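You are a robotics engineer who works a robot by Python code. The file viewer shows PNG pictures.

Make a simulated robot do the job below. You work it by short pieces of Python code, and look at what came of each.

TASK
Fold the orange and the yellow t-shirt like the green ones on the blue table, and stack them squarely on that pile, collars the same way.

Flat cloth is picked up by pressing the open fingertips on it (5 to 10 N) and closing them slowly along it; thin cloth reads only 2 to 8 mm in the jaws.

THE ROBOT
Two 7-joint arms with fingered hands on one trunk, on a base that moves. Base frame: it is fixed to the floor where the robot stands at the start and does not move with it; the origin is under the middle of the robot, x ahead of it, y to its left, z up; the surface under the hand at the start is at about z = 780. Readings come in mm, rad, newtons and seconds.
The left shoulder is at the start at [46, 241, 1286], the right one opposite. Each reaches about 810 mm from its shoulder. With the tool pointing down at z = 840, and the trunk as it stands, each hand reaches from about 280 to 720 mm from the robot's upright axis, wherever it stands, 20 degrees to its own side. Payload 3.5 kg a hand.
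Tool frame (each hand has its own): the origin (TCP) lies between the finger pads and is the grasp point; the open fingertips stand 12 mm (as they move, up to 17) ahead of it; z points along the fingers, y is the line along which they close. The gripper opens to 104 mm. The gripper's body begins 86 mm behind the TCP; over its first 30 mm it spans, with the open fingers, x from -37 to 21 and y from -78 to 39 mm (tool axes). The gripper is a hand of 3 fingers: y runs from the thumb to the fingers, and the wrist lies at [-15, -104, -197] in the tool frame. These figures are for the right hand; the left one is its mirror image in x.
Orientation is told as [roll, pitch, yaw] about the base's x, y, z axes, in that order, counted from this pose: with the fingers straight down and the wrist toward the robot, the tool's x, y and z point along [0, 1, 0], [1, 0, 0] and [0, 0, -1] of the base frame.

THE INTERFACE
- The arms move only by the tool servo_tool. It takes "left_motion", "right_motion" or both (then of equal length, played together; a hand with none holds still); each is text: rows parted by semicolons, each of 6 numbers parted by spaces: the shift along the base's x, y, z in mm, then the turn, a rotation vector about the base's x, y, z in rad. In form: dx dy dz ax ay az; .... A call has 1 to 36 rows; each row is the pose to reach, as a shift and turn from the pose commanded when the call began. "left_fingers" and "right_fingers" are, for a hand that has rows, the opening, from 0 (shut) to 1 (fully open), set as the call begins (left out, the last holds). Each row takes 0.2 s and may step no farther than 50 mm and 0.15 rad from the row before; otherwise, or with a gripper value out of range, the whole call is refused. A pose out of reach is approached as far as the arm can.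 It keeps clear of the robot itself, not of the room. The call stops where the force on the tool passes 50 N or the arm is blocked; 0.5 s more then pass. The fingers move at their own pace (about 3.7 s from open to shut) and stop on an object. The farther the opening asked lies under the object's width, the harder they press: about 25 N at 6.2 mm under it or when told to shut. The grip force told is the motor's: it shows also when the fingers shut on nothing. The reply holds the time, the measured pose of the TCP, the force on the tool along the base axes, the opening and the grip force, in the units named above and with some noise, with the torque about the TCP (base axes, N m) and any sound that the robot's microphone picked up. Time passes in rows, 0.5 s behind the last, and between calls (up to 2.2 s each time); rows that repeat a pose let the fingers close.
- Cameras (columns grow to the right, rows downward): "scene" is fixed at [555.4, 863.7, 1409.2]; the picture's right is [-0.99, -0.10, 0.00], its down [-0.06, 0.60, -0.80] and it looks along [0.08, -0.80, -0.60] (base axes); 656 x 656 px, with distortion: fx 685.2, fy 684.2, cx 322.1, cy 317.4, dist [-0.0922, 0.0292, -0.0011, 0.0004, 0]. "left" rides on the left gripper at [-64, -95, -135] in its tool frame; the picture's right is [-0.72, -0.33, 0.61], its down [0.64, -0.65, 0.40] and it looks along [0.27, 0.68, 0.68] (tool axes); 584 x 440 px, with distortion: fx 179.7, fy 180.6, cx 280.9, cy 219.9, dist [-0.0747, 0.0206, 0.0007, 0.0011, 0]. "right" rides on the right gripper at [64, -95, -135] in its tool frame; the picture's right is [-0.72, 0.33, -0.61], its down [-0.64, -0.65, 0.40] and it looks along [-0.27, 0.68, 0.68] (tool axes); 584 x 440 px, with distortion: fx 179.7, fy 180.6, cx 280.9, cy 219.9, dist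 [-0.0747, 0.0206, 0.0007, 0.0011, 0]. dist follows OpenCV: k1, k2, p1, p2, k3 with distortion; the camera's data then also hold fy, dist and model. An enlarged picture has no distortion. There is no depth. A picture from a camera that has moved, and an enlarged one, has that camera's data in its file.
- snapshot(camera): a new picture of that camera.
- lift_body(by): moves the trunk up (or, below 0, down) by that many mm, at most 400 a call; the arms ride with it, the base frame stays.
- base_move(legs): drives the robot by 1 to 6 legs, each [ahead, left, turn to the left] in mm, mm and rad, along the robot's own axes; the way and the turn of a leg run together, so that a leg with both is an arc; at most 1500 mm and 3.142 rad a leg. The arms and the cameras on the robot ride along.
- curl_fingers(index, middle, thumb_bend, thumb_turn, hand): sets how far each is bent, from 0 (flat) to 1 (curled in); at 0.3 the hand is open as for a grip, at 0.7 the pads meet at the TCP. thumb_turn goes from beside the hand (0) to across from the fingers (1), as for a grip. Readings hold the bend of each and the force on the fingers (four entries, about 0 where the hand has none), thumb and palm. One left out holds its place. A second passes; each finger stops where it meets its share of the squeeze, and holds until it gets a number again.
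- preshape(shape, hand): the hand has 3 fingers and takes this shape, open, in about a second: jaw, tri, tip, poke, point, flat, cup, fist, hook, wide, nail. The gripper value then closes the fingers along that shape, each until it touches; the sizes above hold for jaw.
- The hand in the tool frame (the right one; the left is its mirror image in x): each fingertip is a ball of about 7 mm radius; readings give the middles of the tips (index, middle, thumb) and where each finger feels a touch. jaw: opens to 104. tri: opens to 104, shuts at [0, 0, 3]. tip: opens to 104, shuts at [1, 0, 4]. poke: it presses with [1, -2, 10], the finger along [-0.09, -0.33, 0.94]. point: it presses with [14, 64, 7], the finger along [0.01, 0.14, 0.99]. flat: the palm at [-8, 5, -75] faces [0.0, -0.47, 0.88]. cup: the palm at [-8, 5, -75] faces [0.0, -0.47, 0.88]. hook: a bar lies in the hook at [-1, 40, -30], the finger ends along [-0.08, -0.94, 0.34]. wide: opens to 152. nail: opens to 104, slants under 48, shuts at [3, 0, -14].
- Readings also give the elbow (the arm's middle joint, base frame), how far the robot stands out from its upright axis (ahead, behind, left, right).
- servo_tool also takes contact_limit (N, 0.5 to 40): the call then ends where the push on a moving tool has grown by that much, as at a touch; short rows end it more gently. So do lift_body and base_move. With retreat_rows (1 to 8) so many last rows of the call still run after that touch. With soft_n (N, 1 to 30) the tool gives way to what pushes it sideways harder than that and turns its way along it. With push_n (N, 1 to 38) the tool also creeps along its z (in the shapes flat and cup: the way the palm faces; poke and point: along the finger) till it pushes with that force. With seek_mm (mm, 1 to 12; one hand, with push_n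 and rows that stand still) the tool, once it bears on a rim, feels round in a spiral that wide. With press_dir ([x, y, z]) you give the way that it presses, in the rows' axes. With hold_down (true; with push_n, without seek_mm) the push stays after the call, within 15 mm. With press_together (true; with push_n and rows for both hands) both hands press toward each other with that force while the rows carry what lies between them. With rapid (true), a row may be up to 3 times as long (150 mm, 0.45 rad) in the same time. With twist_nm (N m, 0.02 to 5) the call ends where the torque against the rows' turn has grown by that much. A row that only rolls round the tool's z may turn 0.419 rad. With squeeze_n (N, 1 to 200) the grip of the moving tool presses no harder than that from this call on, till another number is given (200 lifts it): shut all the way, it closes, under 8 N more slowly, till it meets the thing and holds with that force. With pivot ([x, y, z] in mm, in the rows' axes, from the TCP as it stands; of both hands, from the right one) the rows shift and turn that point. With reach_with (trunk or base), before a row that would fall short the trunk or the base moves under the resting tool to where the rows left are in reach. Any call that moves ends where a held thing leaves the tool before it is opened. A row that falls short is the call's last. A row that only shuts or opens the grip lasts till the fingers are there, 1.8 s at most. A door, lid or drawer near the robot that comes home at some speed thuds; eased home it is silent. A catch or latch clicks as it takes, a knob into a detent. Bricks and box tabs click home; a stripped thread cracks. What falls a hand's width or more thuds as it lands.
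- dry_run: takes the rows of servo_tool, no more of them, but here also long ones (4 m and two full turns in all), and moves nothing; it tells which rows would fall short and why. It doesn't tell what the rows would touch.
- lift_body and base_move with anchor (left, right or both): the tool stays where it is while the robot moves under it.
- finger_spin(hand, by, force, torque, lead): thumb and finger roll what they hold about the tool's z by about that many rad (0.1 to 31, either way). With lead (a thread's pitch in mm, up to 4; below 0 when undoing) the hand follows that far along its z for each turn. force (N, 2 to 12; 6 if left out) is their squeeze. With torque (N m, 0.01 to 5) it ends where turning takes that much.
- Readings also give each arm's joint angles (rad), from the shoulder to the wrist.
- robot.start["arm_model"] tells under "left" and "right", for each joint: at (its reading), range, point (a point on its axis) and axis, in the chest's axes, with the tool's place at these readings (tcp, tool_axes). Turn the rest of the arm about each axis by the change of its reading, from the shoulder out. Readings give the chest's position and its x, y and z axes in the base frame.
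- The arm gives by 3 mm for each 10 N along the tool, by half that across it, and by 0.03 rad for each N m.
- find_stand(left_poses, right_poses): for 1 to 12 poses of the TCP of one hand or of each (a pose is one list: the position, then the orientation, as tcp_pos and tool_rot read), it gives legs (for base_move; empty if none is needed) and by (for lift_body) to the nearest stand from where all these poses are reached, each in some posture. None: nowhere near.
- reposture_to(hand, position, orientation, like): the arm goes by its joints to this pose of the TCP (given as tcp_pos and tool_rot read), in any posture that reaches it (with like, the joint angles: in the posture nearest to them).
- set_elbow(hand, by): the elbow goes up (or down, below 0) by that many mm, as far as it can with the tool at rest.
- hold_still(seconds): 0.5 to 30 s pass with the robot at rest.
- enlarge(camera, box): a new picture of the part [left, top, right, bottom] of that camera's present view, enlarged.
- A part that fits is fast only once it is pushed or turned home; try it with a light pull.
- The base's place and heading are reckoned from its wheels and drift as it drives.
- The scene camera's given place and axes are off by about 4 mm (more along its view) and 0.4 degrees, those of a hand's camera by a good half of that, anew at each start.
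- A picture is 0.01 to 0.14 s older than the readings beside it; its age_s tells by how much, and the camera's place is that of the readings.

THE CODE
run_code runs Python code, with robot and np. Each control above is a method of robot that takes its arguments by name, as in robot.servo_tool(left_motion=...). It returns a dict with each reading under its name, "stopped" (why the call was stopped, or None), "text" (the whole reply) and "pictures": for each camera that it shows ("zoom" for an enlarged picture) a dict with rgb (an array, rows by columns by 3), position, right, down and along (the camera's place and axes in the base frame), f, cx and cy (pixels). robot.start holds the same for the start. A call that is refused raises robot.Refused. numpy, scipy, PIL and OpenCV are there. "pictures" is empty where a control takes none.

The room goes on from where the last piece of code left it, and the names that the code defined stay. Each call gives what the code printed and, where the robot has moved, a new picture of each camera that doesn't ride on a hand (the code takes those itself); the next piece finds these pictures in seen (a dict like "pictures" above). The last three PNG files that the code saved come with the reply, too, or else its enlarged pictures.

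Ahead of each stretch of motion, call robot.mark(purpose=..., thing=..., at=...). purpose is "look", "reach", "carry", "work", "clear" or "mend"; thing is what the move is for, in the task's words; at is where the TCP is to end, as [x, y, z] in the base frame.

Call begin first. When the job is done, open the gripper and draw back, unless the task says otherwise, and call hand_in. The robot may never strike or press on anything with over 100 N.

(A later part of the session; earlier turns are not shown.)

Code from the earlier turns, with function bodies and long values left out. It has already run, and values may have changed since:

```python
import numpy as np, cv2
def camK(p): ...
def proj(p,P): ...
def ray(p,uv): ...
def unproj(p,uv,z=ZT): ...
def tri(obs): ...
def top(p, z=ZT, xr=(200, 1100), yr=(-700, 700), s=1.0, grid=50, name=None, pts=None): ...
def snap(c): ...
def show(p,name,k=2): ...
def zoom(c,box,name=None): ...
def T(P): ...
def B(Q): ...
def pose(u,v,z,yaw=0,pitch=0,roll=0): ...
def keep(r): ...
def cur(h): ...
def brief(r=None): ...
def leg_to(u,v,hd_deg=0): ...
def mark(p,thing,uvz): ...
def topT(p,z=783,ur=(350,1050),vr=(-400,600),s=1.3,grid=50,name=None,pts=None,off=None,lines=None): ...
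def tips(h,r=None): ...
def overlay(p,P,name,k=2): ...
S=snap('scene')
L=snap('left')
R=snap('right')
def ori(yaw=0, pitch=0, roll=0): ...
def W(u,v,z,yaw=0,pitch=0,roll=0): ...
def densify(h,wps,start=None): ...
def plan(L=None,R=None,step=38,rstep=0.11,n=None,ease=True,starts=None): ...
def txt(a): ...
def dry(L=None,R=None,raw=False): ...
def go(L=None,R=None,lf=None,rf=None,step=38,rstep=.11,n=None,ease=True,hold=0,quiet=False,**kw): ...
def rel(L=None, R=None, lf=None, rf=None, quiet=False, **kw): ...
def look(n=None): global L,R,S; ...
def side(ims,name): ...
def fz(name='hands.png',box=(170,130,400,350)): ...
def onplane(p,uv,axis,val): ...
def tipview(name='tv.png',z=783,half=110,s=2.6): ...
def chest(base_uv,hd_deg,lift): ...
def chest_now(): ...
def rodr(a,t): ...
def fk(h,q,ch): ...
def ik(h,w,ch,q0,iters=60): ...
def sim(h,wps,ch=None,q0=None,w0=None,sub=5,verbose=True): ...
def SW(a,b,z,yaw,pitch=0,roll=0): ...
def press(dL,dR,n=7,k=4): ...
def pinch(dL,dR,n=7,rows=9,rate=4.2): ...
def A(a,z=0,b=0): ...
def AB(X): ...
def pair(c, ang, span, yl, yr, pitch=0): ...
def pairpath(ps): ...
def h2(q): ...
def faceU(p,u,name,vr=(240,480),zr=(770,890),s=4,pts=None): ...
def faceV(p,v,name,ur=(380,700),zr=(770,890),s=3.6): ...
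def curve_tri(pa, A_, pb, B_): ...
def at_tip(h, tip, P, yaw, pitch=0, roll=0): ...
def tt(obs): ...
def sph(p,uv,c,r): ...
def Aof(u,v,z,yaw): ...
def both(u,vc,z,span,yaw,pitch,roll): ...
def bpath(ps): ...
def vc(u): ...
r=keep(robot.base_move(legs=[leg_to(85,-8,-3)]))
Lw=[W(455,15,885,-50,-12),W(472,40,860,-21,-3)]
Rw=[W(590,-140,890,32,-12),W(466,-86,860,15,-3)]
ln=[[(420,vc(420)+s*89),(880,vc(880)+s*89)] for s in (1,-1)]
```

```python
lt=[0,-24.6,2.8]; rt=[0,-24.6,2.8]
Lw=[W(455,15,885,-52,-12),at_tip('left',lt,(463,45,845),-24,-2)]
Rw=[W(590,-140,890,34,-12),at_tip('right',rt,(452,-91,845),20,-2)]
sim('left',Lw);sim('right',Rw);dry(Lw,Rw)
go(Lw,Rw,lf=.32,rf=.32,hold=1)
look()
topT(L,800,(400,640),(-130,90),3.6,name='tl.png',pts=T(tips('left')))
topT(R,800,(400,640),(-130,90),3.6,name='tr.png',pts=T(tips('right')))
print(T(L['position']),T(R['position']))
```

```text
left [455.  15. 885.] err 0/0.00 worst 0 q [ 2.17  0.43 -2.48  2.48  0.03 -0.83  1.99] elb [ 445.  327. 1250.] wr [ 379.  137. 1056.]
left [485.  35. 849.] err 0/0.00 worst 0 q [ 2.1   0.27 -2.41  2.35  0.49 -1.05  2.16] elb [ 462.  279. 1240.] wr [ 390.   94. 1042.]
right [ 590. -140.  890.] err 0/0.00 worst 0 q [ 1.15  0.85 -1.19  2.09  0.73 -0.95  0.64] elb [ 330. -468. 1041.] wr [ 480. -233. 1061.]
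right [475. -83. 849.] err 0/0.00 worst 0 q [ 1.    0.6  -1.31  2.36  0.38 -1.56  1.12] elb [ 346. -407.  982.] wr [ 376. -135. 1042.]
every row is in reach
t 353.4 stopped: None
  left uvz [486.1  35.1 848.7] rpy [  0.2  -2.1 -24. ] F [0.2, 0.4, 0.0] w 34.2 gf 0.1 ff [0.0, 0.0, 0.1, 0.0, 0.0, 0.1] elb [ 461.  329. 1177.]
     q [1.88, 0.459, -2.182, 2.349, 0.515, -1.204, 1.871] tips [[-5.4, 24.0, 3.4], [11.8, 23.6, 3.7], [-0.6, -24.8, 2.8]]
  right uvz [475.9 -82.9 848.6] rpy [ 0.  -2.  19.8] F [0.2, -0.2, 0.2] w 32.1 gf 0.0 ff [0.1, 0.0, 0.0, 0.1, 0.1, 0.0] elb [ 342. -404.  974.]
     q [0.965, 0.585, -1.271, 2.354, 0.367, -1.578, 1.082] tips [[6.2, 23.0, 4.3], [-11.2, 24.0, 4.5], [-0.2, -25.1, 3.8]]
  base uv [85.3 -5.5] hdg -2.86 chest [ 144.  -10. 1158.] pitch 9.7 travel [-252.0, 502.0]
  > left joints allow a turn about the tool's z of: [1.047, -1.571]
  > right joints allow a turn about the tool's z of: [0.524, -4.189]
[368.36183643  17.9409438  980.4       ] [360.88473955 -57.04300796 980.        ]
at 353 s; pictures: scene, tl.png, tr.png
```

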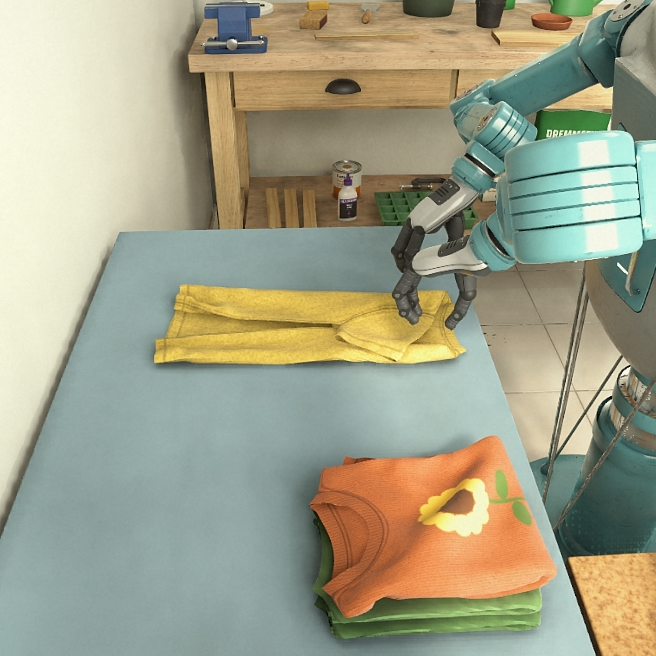

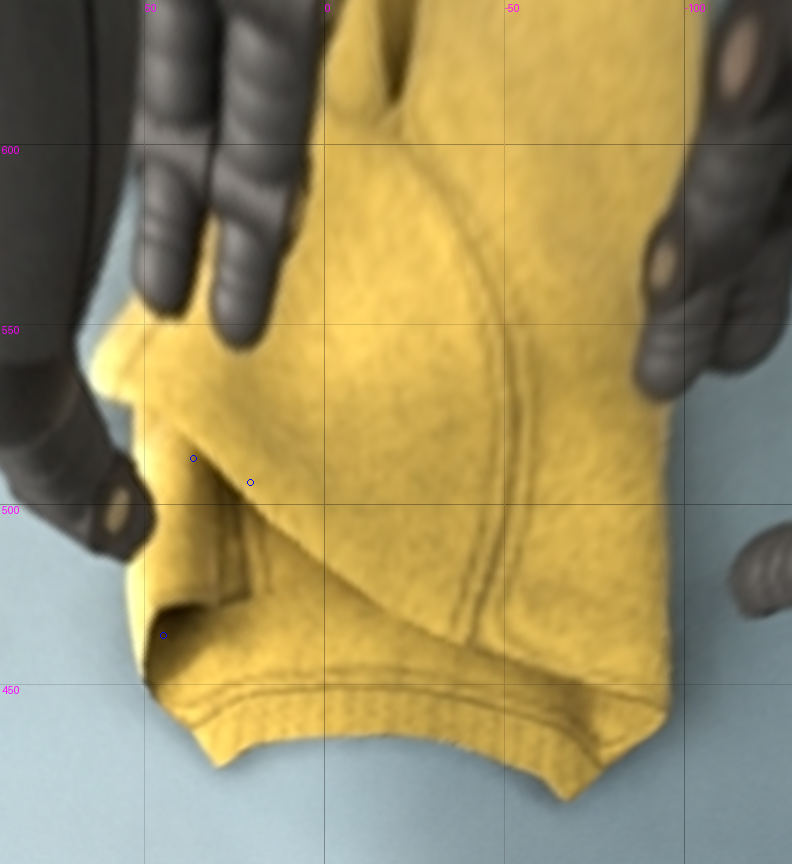

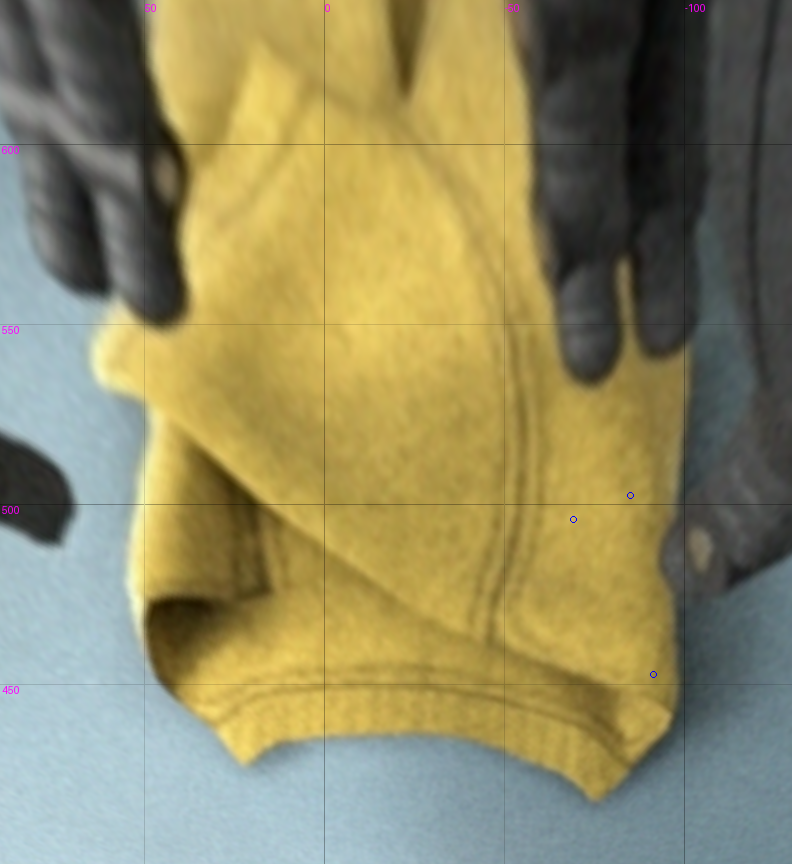

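```python
lt=[-0.6,-24.8,2.8]; rt=[-0.2,-25.1,3.8]
def tp2(lv,rv,z,p=-30,lu=484,ru=476): return at_tip('left',lt,(lu,lv,z),-24,p),at_tip('right',rt,(ru,rv,z),20,p)
a=[tp2(27,-64,822,-24),tp2(24,-59,806),tp2(24,-59,794.5)]
b=[tp2(38,-74,794.5),tp2(52,-89,794.5),tp2(54,-91,800),tp2(54,-92,822,-20,480,470)]
Lw=[x[0] for x in a+b];Rw=[x[1] for x in a+b]
sim('left',Lw[1:5]);sim('right',Rw[1:5]);dry(Lw,Rw)
```

```text
left [503.  16. 821.] err 0/0.00 worst 0 q [ 1.57  0.39 -2.36  2.28 -0.3  -1.56  2.09] elb [ 459.  312. 1086.] wr [336. 107. 939.]
left [503.  16. 809.] err 0/0.00 worst 0 q [ 1.55  0.38 -2.37  2.25 -0.32 -1.55  2.11] elb [ 457.  310. 1078.] wr [336. 107. 928.]
left [503.  30. 809.] err 0/0.00 worst 0 q [ 1.56  0.42 -2.4   2.27 -0.36 -1.54  2.12] elb [ 455.  322. 1082.] wr [336. 121. 928.]
left [503.  44. 809.] err 0/0.00 worst 0 q [ 1.57  0.46 -2.44  2.29 -0.39 -1.52  2.13] elb [ 451.  335. 1087.] wr [336. 135. 928.]
right [495. -52. 822.] err 0/0.00 worst 0 q [ 0.72  0.61 -1.47  2.27 -0.48 -1.23  1.29] elb [ 285. -408.  932.] wr [ 322. -131.  940.]
right [495. -52. 810.] err 0/0.00 worst 0 q [ 0.71  0.61 -1.48  2.23 -0.51 -1.21  1.31] elb [ 282. -408.  930.] wr [ 322. -131.  929.]
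right [495. -67. 810.] err 0/0.00 worst 0 q [ 0.71  0.67 -1.47  2.26 -0.51 -1.18  1.33] elb [ 277. -422.  937.] wr [ 322. -146.  929.]
right [495. -82. 810.] err 0/0.00 worst 0 q [ 0.71  0.72 -1.47  2.28 -0.51 -1.15  1.35] elb [ 271. -436.  946.] wr [ 322. -161.  929.]
every row is in reach
at 353 s; pictures: scene
```

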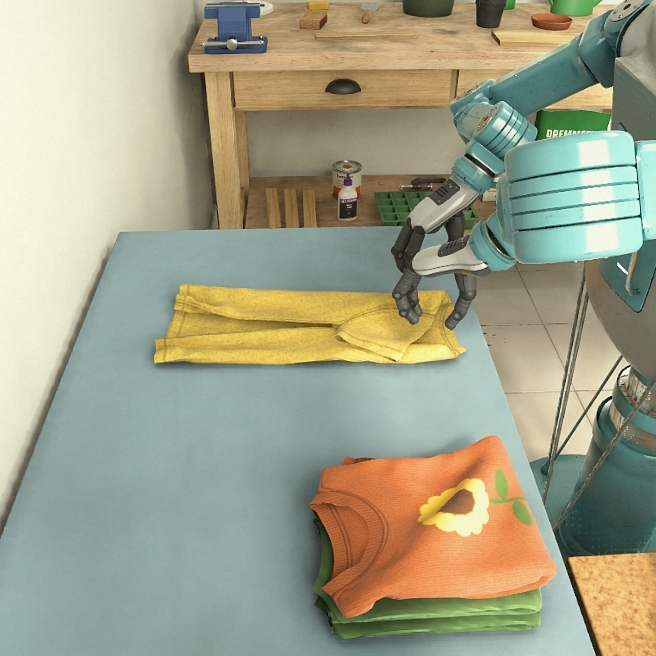

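```python
mark('work','side folds of the yellow t-shirt',(503,44,809))
go([x[0] for x in a],[x[1] for x in a],step=14,rstep=.09,quiet=True)
go([x[0] for x in b],[x[1] for x in b],step=7,rstep=.07,hold=1)
look()
topT(L,798,(400,700),(-140,100),3,name='tl.png',pts=T(tips('left')))
topT(R,798,(400,700),(-140,100),3,name='tr.png',pts=T(tips('right')))
ZS=zoom('scene',(300,265,480,385),'zs.png')
print(T(L['position']),T(R['position']))
```

```text
t 358.3 stopped: None
  left uvz [500.8  45.9 832.6] rpy [  0.3 -19.9 -24.1] F [0.6, 0.5, -0.4] w 34.3 gf 0.1 ff [0.1, 0.0, 0.0, 0.0, 0.1, 0.0] elb [ 423.  383. 1073.]
     q [1.461, 0.661, -2.066, 2.377, -0.105, -1.367, 1.751] tips [[-5.4, 24.0, 3.4], [11.8, 23.6, 3.7], [-0.6, -24.8, 2.8]]
  right uvz [490.4 -84.1 834.2] rpy [ -0.3 -20.1  20.2] F [0.4, 0.3, -0.1] w 32.3 gf 0.1 ff [0.1, 0.1, 0.0, 0.0, 0.1, 0.1] elb [ 300. -431.  962.]
     q [0.829, 0.7, -1.41, 2.37, -0.147, -1.311, 1.199] tips [[6.2, 23.0, 4.3], [-11.2, 24.0, 4.5], [-0.2, -25.1, 3.8]]
  base uv [85.2 -5.5] hdg -2.86 chest [ 144.  -10. 1159.] pitch 9.7 travel [-252.0, 502.0]
  > left joints allow a turn about the tool's z of: [5.934, -1.222]
  > right joints allow a turn about the tool's z of: [1.396, -1.396]
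[350.5958224   43.42463948 927.7       ] [341.19768245 -70.86833915 927.9       ]
at 358 s; pictures: scene, tl.png, tr.png, zs.png
```

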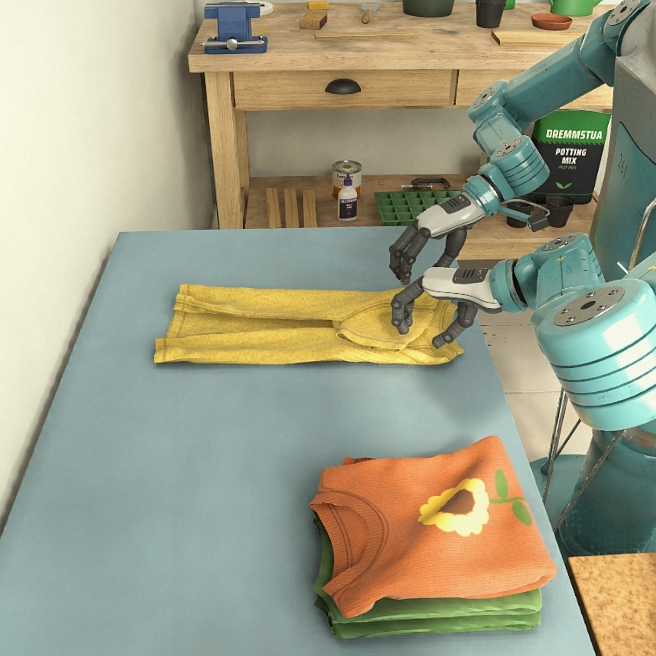

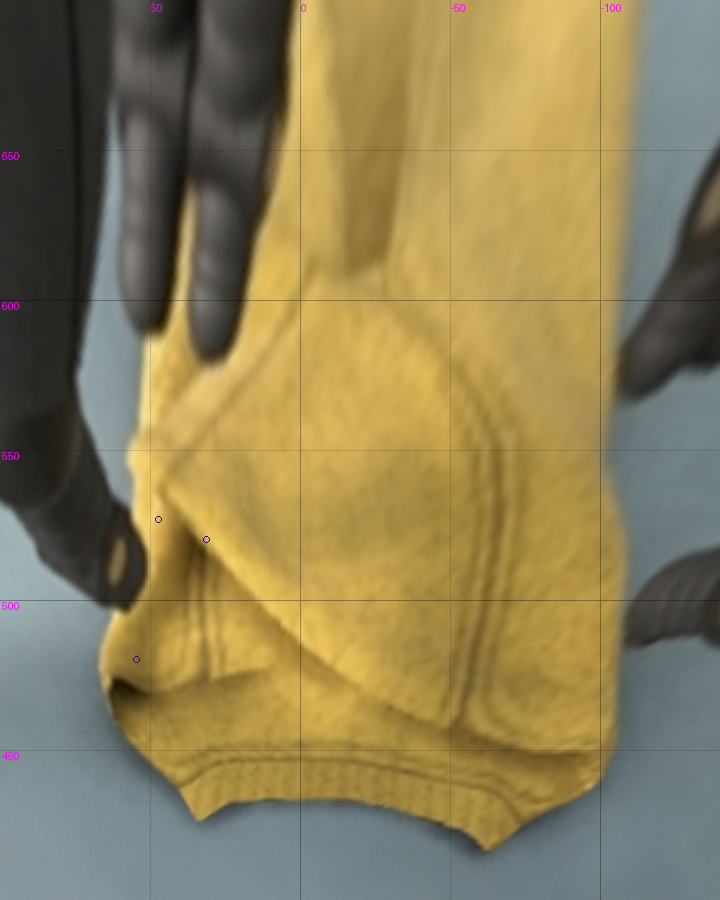

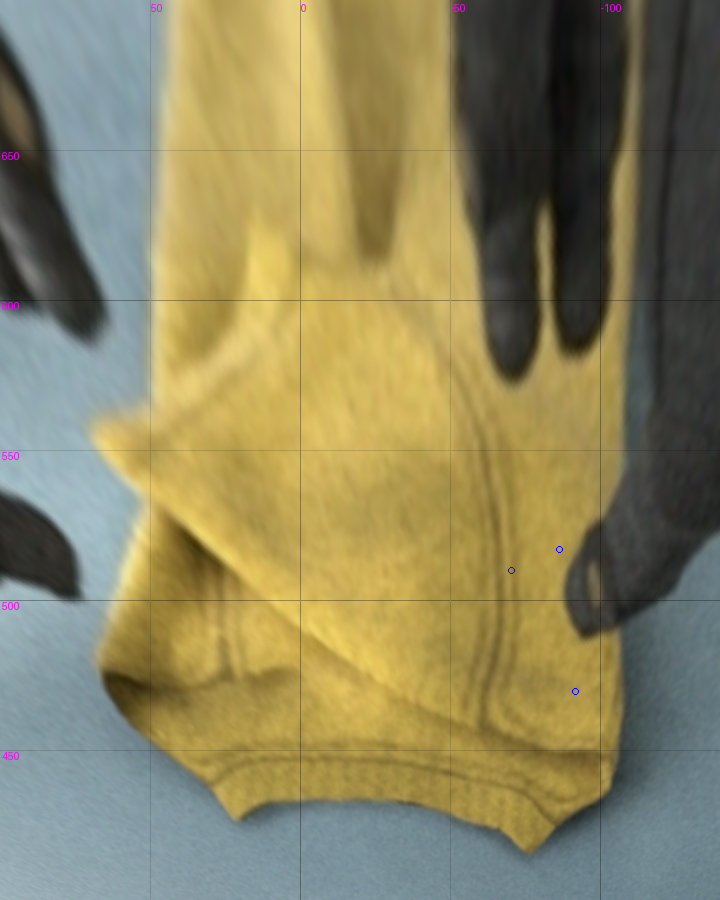

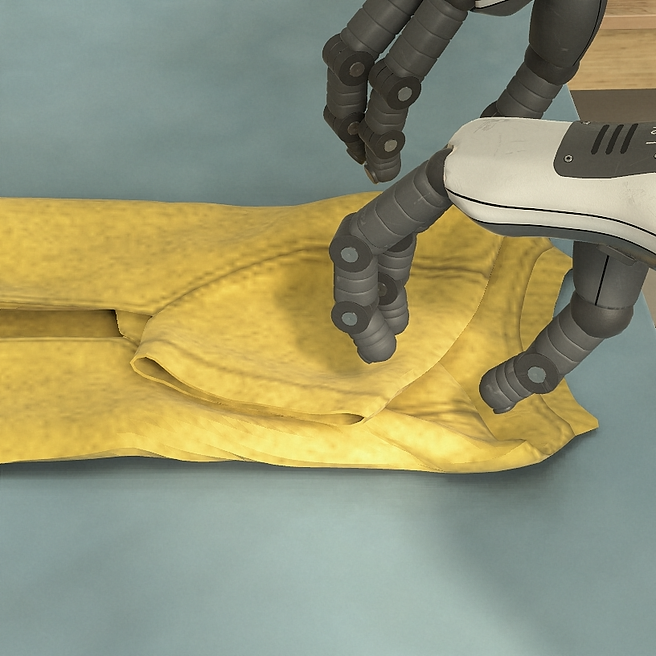

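```python
mark('reach','shoulder corners of the yellow t-shirt',(500,39,797))
Lw=[at_tip('left',lt,(477,51,818),-24,-4),at_tip('left',lt,(476,50,806),-24,0)]
Rw=[at_tip('right',rt,(457,-92,818),20,-4),at_tip('right',rt,(454,-92,804),20,0)]
go(Lw,Rw,step=14,rstep=.1,quiet=True)
press([0,0,-12],[0,0,-12])
c=lambda a,m:[m*np.cos(np.radians(a)),m*np.sin(np.radians(a))]
pinch(c(-24,16),c(20,16))
look(); fz(); ZS=zoom('scene',(340,265,480,385),'zs.png')
```

```text
pressed [0.8, 1.6, 7.0] [-0.9, -1.2, 7.8] [499.4  39.8 795.6] [478.5 -82.8 795. ] None
t 364.0 stopped: None
  left uvz [514.2  32.5 796.2] rpy [  0.   -0.5 -24. ] F [0.2, -0.6, 6.0] w 0.0 gf 24.9 ff [0.0, 0.0, 0.1, 0.0, 0.0, 0.0] elb [ 446.  350. 1093.]
     q [1.552, 0.543, -1.986, 2.142, 0.442, -1.171, 1.593] tips [[-5.9, 4.1, 3.6], [10.5, 2.9, 2.1], [-0.3, -10.4, 4.1]]
  right uvz [492.9 -77.  795.3] rpy [-0.  -0.1 20.2] F [-0.4, 0.7, 6.2] w 0.0 gf 25.3 ff [0.0, 0.0, 0.0, 0.0, 0.0, 0.0] elb [ 337. -399.  967.]
     q [0.941, 0.569, -1.351, 2.169, 0.319, -1.407, 1.072] tips [[6.5, 2.7, 3.6], [-12.0, 2.9, 3.4], [-0.4, -11.5, 4.2]]
  base uv [85.2 -5.5] hdg -2.86 chest [ 143.  -10. 1159.] pitch 9.6 travel [-252.0, 502.0]
  > left joints allow a turn about the tool's z of: [0.873, -1.745]
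  > right joints allow a turn about the tool's z of: [0.698, -4.014]
at 364 s; pictures: scene, hands.png, zs.png
```

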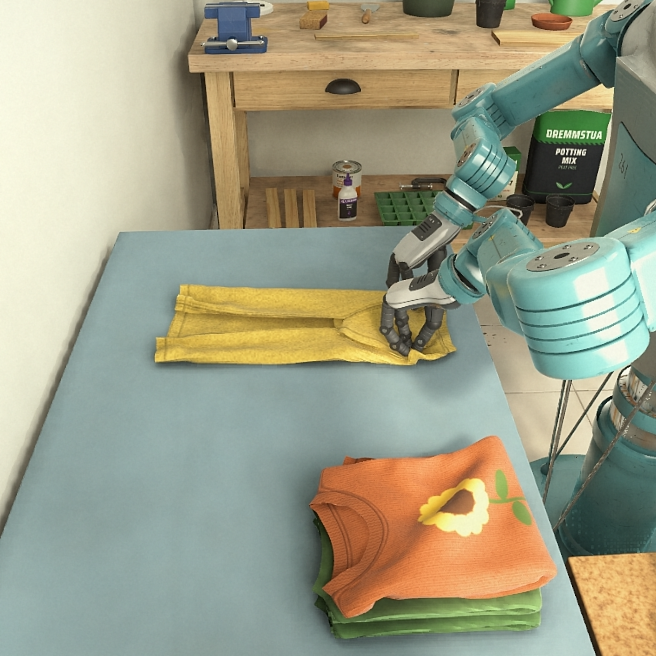

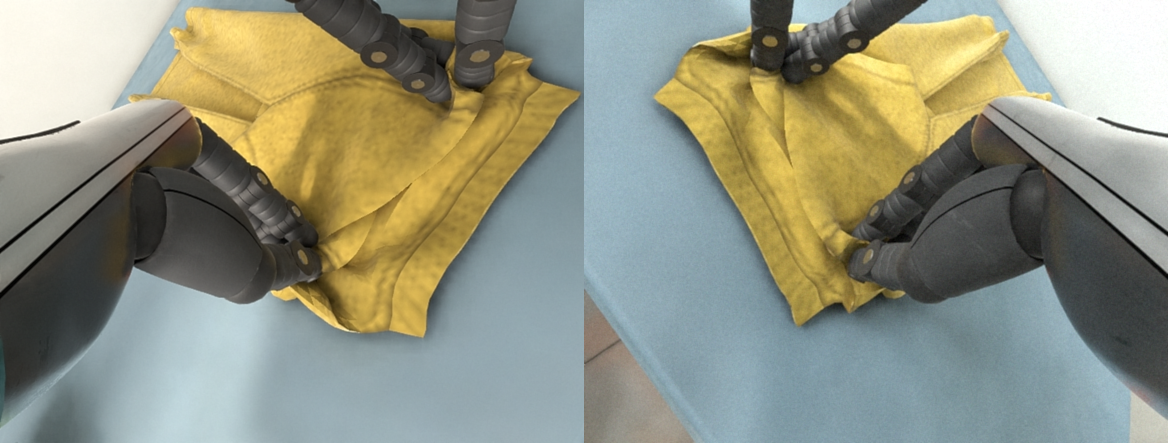

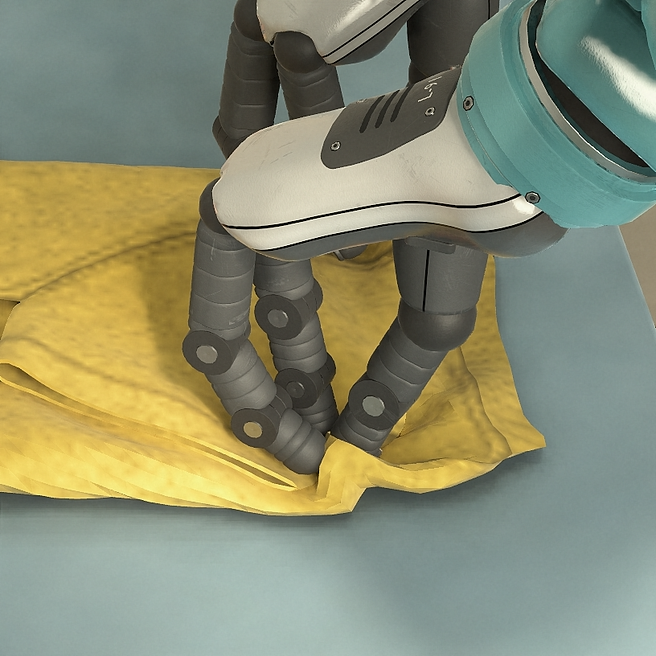

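```python
def arc(deg,p,zl=0):
    c,s=np.cos(np.radians(deg)),np.sin(np.radians(deg)); f=deg/180
    zl_=796+zl
    l=W(657-143*c,32.5-14.5*(1-c)/2,zl_+132*s,-24,p); r=W(651.5-158.5*c,-77-16*(1-c)/2,zl_-1+147*s,20,p)
    return l,r
a=[arc(15,0),arc(35,0),arc(55,0),arc(70,0)]
Lw=[x[0] for x in a];Rw=[x[1] for x in a]
dry(Lw,Rw)
mark('work','collar half of the yellow t-shirt',(800,18,820))
go(Lw,Rw,step=20,hold=1)
look(); show(L,'l.png',2); show(R,'r.png',2); ZS=zoom('scene',(140,180,460,400),'zs.png')
```

```text
every row is in reach
t 367.4 stopped: None
  left uvz [607.5  28.4 916.9] rpy [ -0.4   0.4 -24. ] F [-0.1, 0.1, 0.0] w 0.0 gf 24.8 ff [0.1, 0.1, 0.1, 0.0, 0.1, 0.1] elb [ 452.  350. 1175.]
     q [1.838, 0.55, -1.826, 1.937, 0.965, -1.059, 1.237] tips [[-7.0, 3.6, 3.6], [12.1, 0.4, 2.1], [0.2, -9.2, 2.8]]
  right uvz [597.4 -83.2 930.3] rpy [ 0.1  0.3 19.9] F [-0.6, 0.1, -0.4] w 0.0 gf 24.8 ff [0.0, 0.0, 0.1, 0.1, 0.0, 0.1] elb [ 401. -377. 1038.]
     q [1.262, 0.469, -1.1, 1.948, 0.747, -1.515, 0.843] tips [[6.5, 2.7, 3.6], [-12.0, 2.9, 3.4], [-0.4, -11.5, 4.2]]
  base uv [85.3 -5.5] hdg -2.86 chest [ 144.  -10. 1159.] pitch 9.7 travel [-252.0, 502.0]
  > left joints allow a turn about the tool's z of: [2.618, -1.396]
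  > right joints allow a turn about the tool's z of: [0.698, -2.618]
at 368 s; pictures: scene, l.png, r.png, zs.png
```

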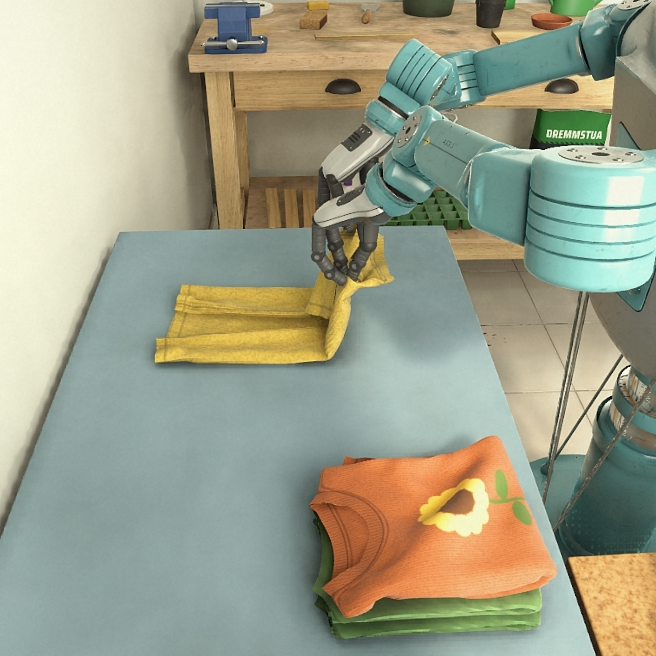

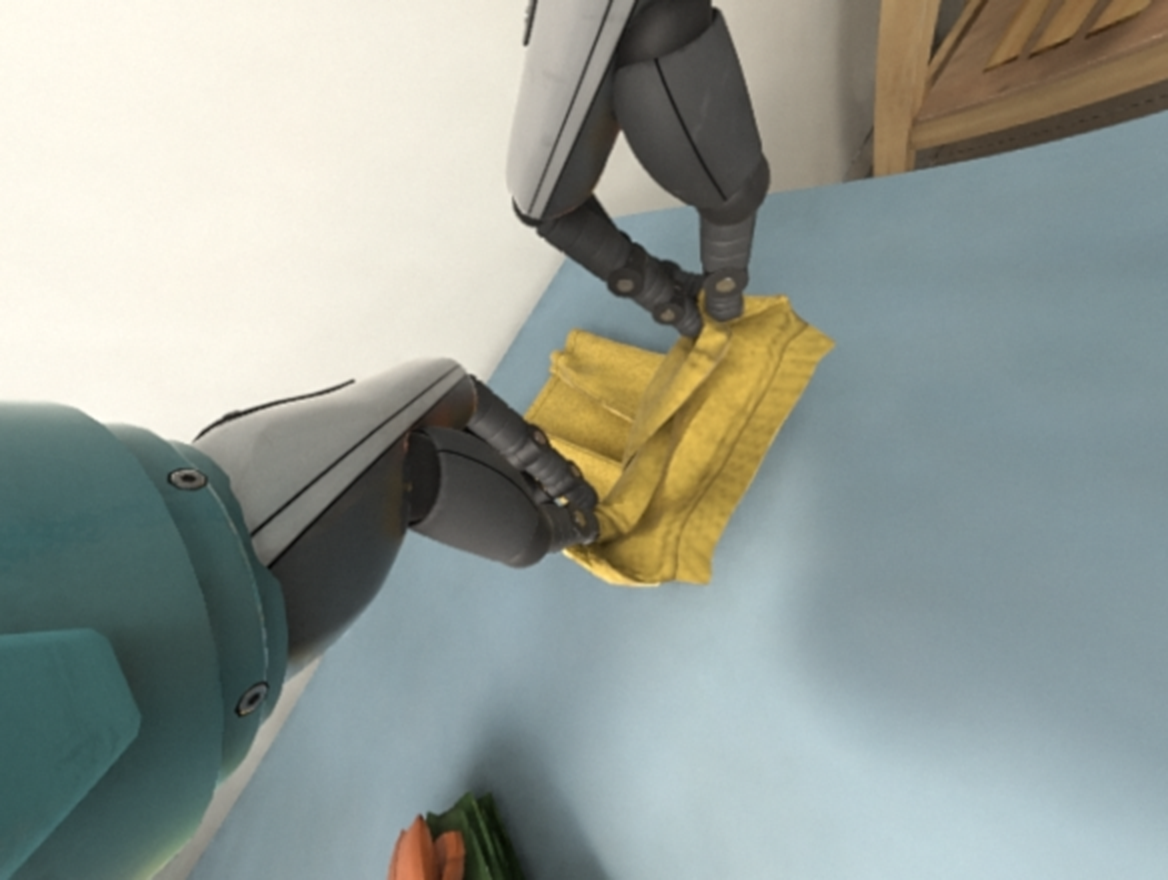

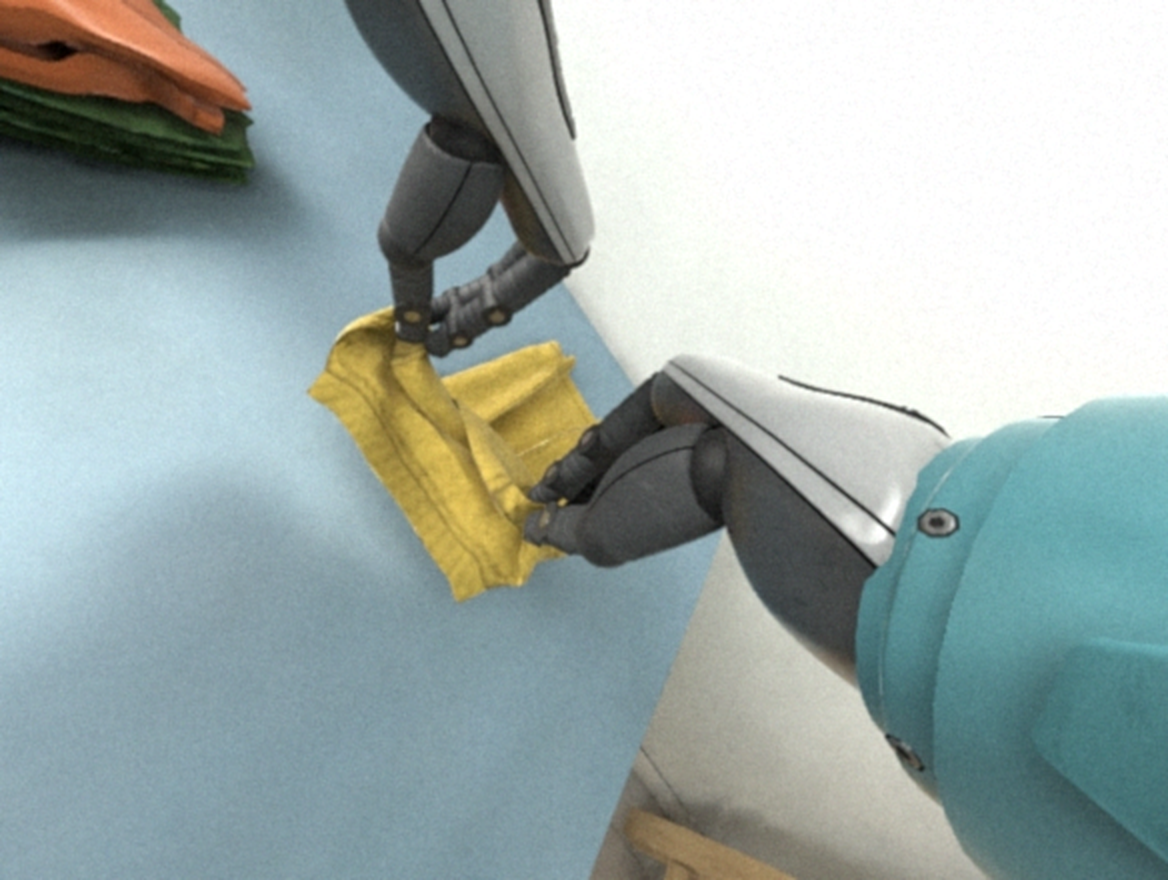

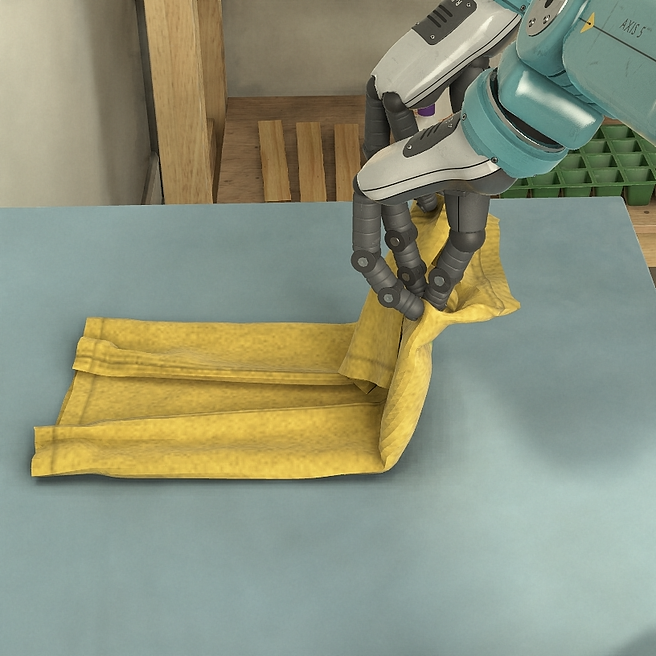

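```python
r=keep(robot.base_move(legs=[[98,0,0]])); brief(r)
a=[arc(128,8),arc(148,16),arc(162,21)]
l,r_=arc(169,23)
a.append((l,r_))
Lw=[x[0] for x in a];Rw=[x[1] for x in a]
sim('left',Lw);sim('right',Rw);dry(Lw,Rw)
go(Lw,Rw,step=18,rstep=.08,hold=1)
look(); show(L,'l.png',2); topT(S,795,(560,950),(-200,130),2.4,name='top.png'); ZS=zoom('scene',(130,230,350,400),'zs.png')
```

```text
t 369.0 stopped: None
  left uvz [702.9  23.3 916.3] rpy [ -0.4   0.5 -23.9] F [0.8, -0.5, -0.4] w 0.0 gf 24.7 ff [0.0, 0.0, 0.0, 0.0, 0.0, 0.0] elb [ 548.  345. 1175.]
     q [1.838, 0.55, -1.826, 1.937, 0.963, -1.059, 1.237] tips [[-7.0, 3.6, 3.6], [12.1, 0.4, 2.1], [0.2, -9.2, 2.8]]
  right uvz [692.7 -88.4 929.6] rpy [ 0.2  0.3 19.9] F [-0.4, -0.2, 0.3] w 0.0 gf 25.1 ff [0.1, 0.0, 0.0, 0.0, 0.0, 0.0] elb [ 496. -382. 1038.]
     q [1.262, 0.469, -1.1, 1.95, 0.747, -1.515, 0.843] tips [[6.5, 2.7, 3.6], [-12.0, 2.9, 3.4], [-0.4, -11.5, 4.2]]
  base uv [181.3 -12.3] hdg -2.69 chest [ 239.  -15. 1159.] pitch 9.7 travel [-253.0, 501.0]
left [745.  21. 900.] err 0/0.00 worst 0 q [ 1.82  0.43 -1.83  1.61  1.21 -1.02  0.96] elb [ 560.  310. 1170.] wr [ 682.   66. 1110.]
left [778.  19. 866.] err 0/0.00 worst 0 q [ 1.73  0.27 -1.81  1.23  1.42 -1.04  0.66] elb [ 571.  264. 1146.] wr [ 742.   52. 1084.]
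left [793.  18. 837.] err 0/0.00 worst 0 q [ 1.65  0.14 -1.79  0.93  1.52 -1.08  0.46] elb [ 572.  225. 1123.] wr [ 775.   43. 1058.]
left [797.  18. 821.] err 0/0.00 worst 0 q [ 1.61  0.07 -1.78  0.78  1.55 -1.09  0.37] elb [ 569.  204. 1110.] wr [ 786.   40. 1044.]
right [749. -90. 911.] err 0/0.00 worst 0 q [ 1.34  0.34 -1.11  1.55  0.86 -1.45  0.64] elb [ 518. -345. 1052.] wr [ 683. -130. 1121.]
right [786. -92. 873.] err 0/0.00 worst 0 q [ 1.38  0.18 -1.13  1.12  0.94 -1.39  0.43] elb [ 532. -297. 1061.] wr [ 748. -122. 1091.]
right [802. -93. 840.] err 0/0.00 worst 0 q [ 1.41  0.03 -1.14  0.75  0.97 -1.33  0.25] elb [ 537. -252. 1069.] wr [ 782. -116. 1062.]
right [807. -93. 823.] err 0/0.00 worst 0 q [ 1.43 -0.08 -1.14  0.51  0.99 -1.27  0.14] elb [ 538. -221. 1077.] wr [ 794. -114. 1045.]
every row is in reach
t 373.1 stopped: None
  left uvz [796.7  18.5 820.7] rpy [ -0.   22.5 -24.1] F [-0.3, 0.3, -0.3] w 0.0 gf 25.3 ff [0.0, 0.1, 0.1, 0.0, 0.0, 0.1] elb [ 569.  209. 1107.]
     q [1.597, 0.091, -1.747, 0.801, 1.504, -1.098, 0.382] tips [[-7.0, 3.6, 3.6], [12.1, 0.4, 2.1], [0.2, -9.2, 2.8]]
  right uvz [806.3 -92.5 823.1] rpy [ 0.1 23.  20.3] F [0.3, -1.5, 1.6] w 0.0 gf 25.3 ff [0.0, 0.0, 0.1, 0.1, 0.0, 0.1] elb [ 539. -222. 1079.]
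     q [1.449, -0.07, -1.204, 0.511, 1.063, -1.255, 0.148] tips [[6.3, 2.1, 4.2], [-12.3, 2.1, 3.3], [-0.4, -11.5, 4.2]]
  base uv [181.8 -12.4] hdg -2.69 chest [ 239.  -15. 1159.] pitch 9.7 travel [-253.0, 501.0]
  > left joints allow a turn about the tool's z of: [0.349, -0.349]
  > right joints allow a turn about the tool's z of: [0.349, -0.175]
at 374 s; pictures: scene, l.png, top.png, zs.png
```

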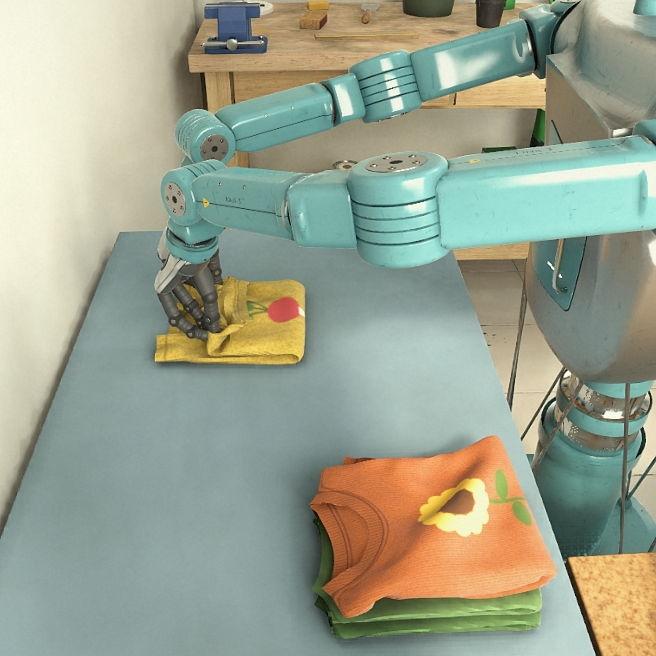

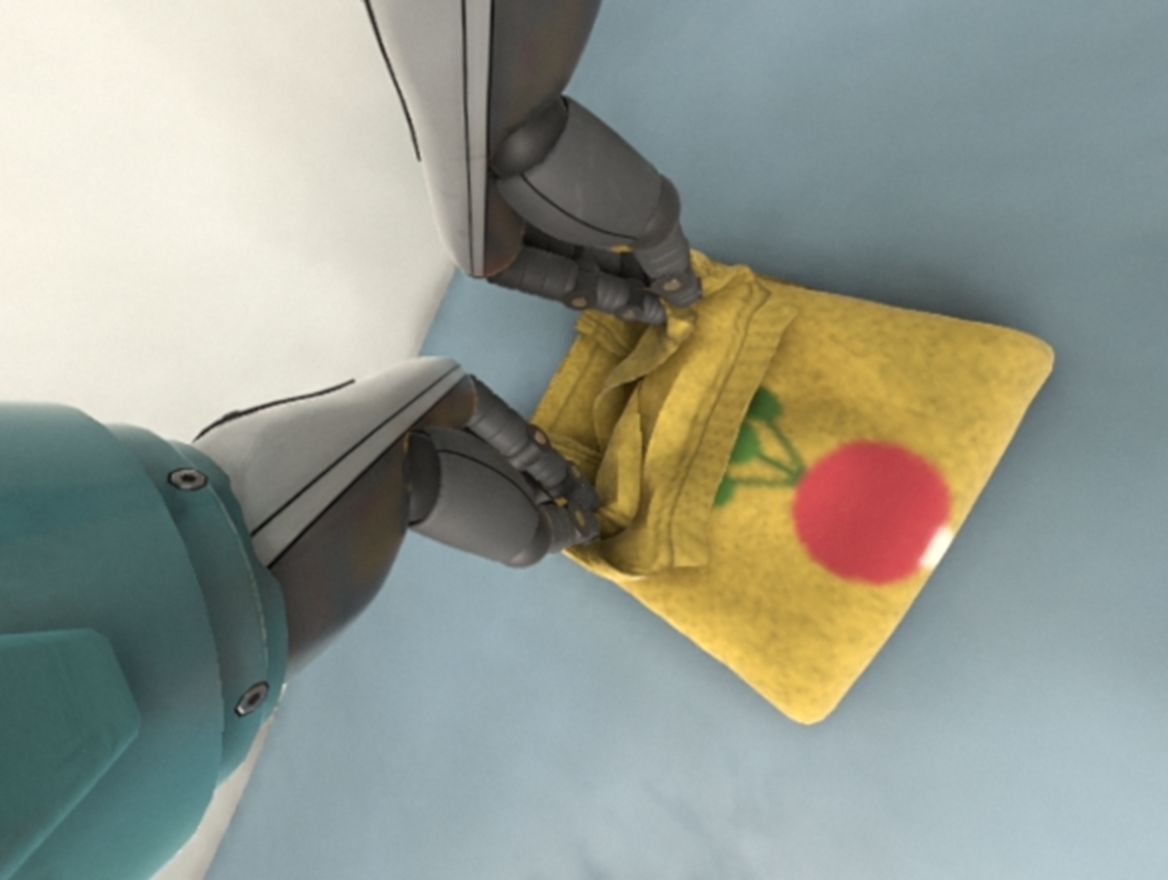

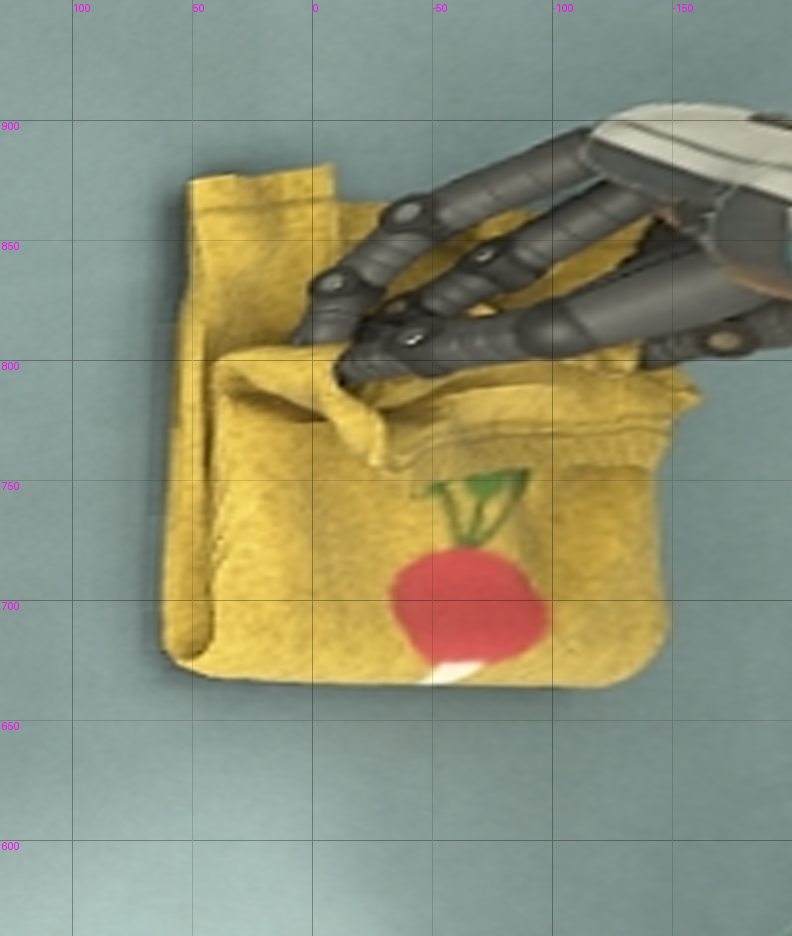

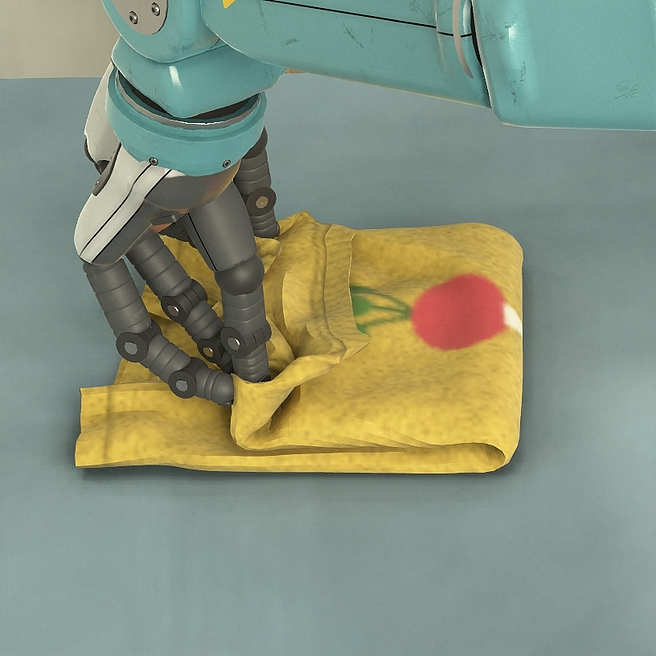

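```python
mark('work','collar half of the yellow t-shirt',(880,12,819))
go([W(812,12,820,-24,8)],[W(820,-88,821,20,8)],lf=.3,rf=.3,n=6,ease=False,quiet=True)
Lw=[W(840,11,819,-23,-3),W(880,9,819,-22,-7),W(893,9,830,-22,-10),W(893,12,862,-22,-12)]
Rw=[W(846,-89,819,19,-3),W(884,-91,819,18,-7),W(896,-92,830,18,-10),W(893,-94,862,18,-12)]
sim('left',Lw);sim('right',Rw);dry(Lw,Rw)
go(Lw,Rw,step=11,rstep=.08,hold=1)
look(); show(L,'l.png',2); topT(S,805,(560,950),(-200,130),2.4,name='top.png'); ZS=zoom('scene',(110,230,330,400),'zs.png')
```

```text
left [840.  11. 819.] err 0/0.00 worst 0 q [ 1.6   0.28 -1.87  1.17  1.01 -0.68  0.91] elb [ 566.  266. 1107.] wr [ 740.   70. 1011.]
left [880.   9. 819.] err 0/0.00 worst 0 q [ 1.57  0.2  -1.85  0.95  1.05 -0.57  0.81] elb [ 567.  242. 1097.] wr [ 767.   71. 1002.]
left [893.   9. 830.] err 0/0.00 worst 0 q [ 1.57  0.2  -1.84  0.93  1.01 -0.53  0.83] elb [ 567.  242. 1098.] wr [ 772.   74. 1006.]
left [893.  12. 862.] err 0/0.00 worst 0 q [ 1.63  0.26 -1.83  1.05  0.95 -0.57  0.91] elb [ 568.  260. 1115.] wr [ 766.   80. 1033.]
right [846. -89. 819.] err 0/0.00 worst 0 q [ 1.28  0.21 -1.23  1.06  0.75 -0.91  0.51] elb [ 518. -307. 1031.] wr [ 743. -141. 1011.]
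right [884. -91. 819.] err 0/0.00 worst 0 q [ 1.31  0.12 -1.21  0.83  0.77 -0.77  0.42] elb [ 525. -281. 1038.] wr [ 767. -145. 1002.]
right [896. -92. 830.] err 0/0.00 worst 0 q [ 1.32  0.13 -1.2   0.82  0.75 -0.72  0.42] elb [ 526. -281. 1041.] wr [ 770. -149. 1006.]
right [893. -94. 862.] err 0/0.00 worst 0 q [ 1.33  0.2  -1.19  0.98  0.71 -0.78  0.5 ] elb [ 525. -302. 1046.] wr [ 762. -153. 1033.]
every row is in reach
t 378.7 stopped: None
  left uvz [893.8  12.2 861.7] rpy [  0.1 -11.6 -22.2] F [0.7, 0.5, -0.5] w 32.3 gf 0.0 ff [0.0, 0.0, 0.1, 0.1, 0.0, 0.0] elb [ 569.  257. 1117.]
     q [1.637, 0.25, -1.847, 1.037, 0.981, -0.567, 0.887] tips [[-6.0, 23.2, 3.6], [12.0, 21.9, 3.8], [-0.2, -22.6, 2.9]]
  right uvz [892.4 -93.4 862.2] rpy [  0.4 -12.   17.8] F [-0.2, 0.1, -0.4] w 31.6 gf 0.0 ff [0.1, 0.1, 0.1, 0.0, 0.1, 0.0] elb [ 526. -303. 1047.]
     q [1.335, 0.201, -1.204, 0.983, 0.721, -0.78, 0.508] tips [[5.9, 22.4, 3.5], [-10.6, 23.2, 4.5], [-0.3, -23.4, 2.9]]
  base uv [181.8 -12.4] hdg -2.69 chest [ 239.  -15. 1159.] pitch 9.7 travel [-253.0, 501.0]
  > left joints allow a turn about the tool's z of: [0.175, -1.222]
  > right joints allow a turn about the tool's z of: [1.047, -0.349]
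at 379 s; pictures: scene, l.png, top.png, zs.png
```

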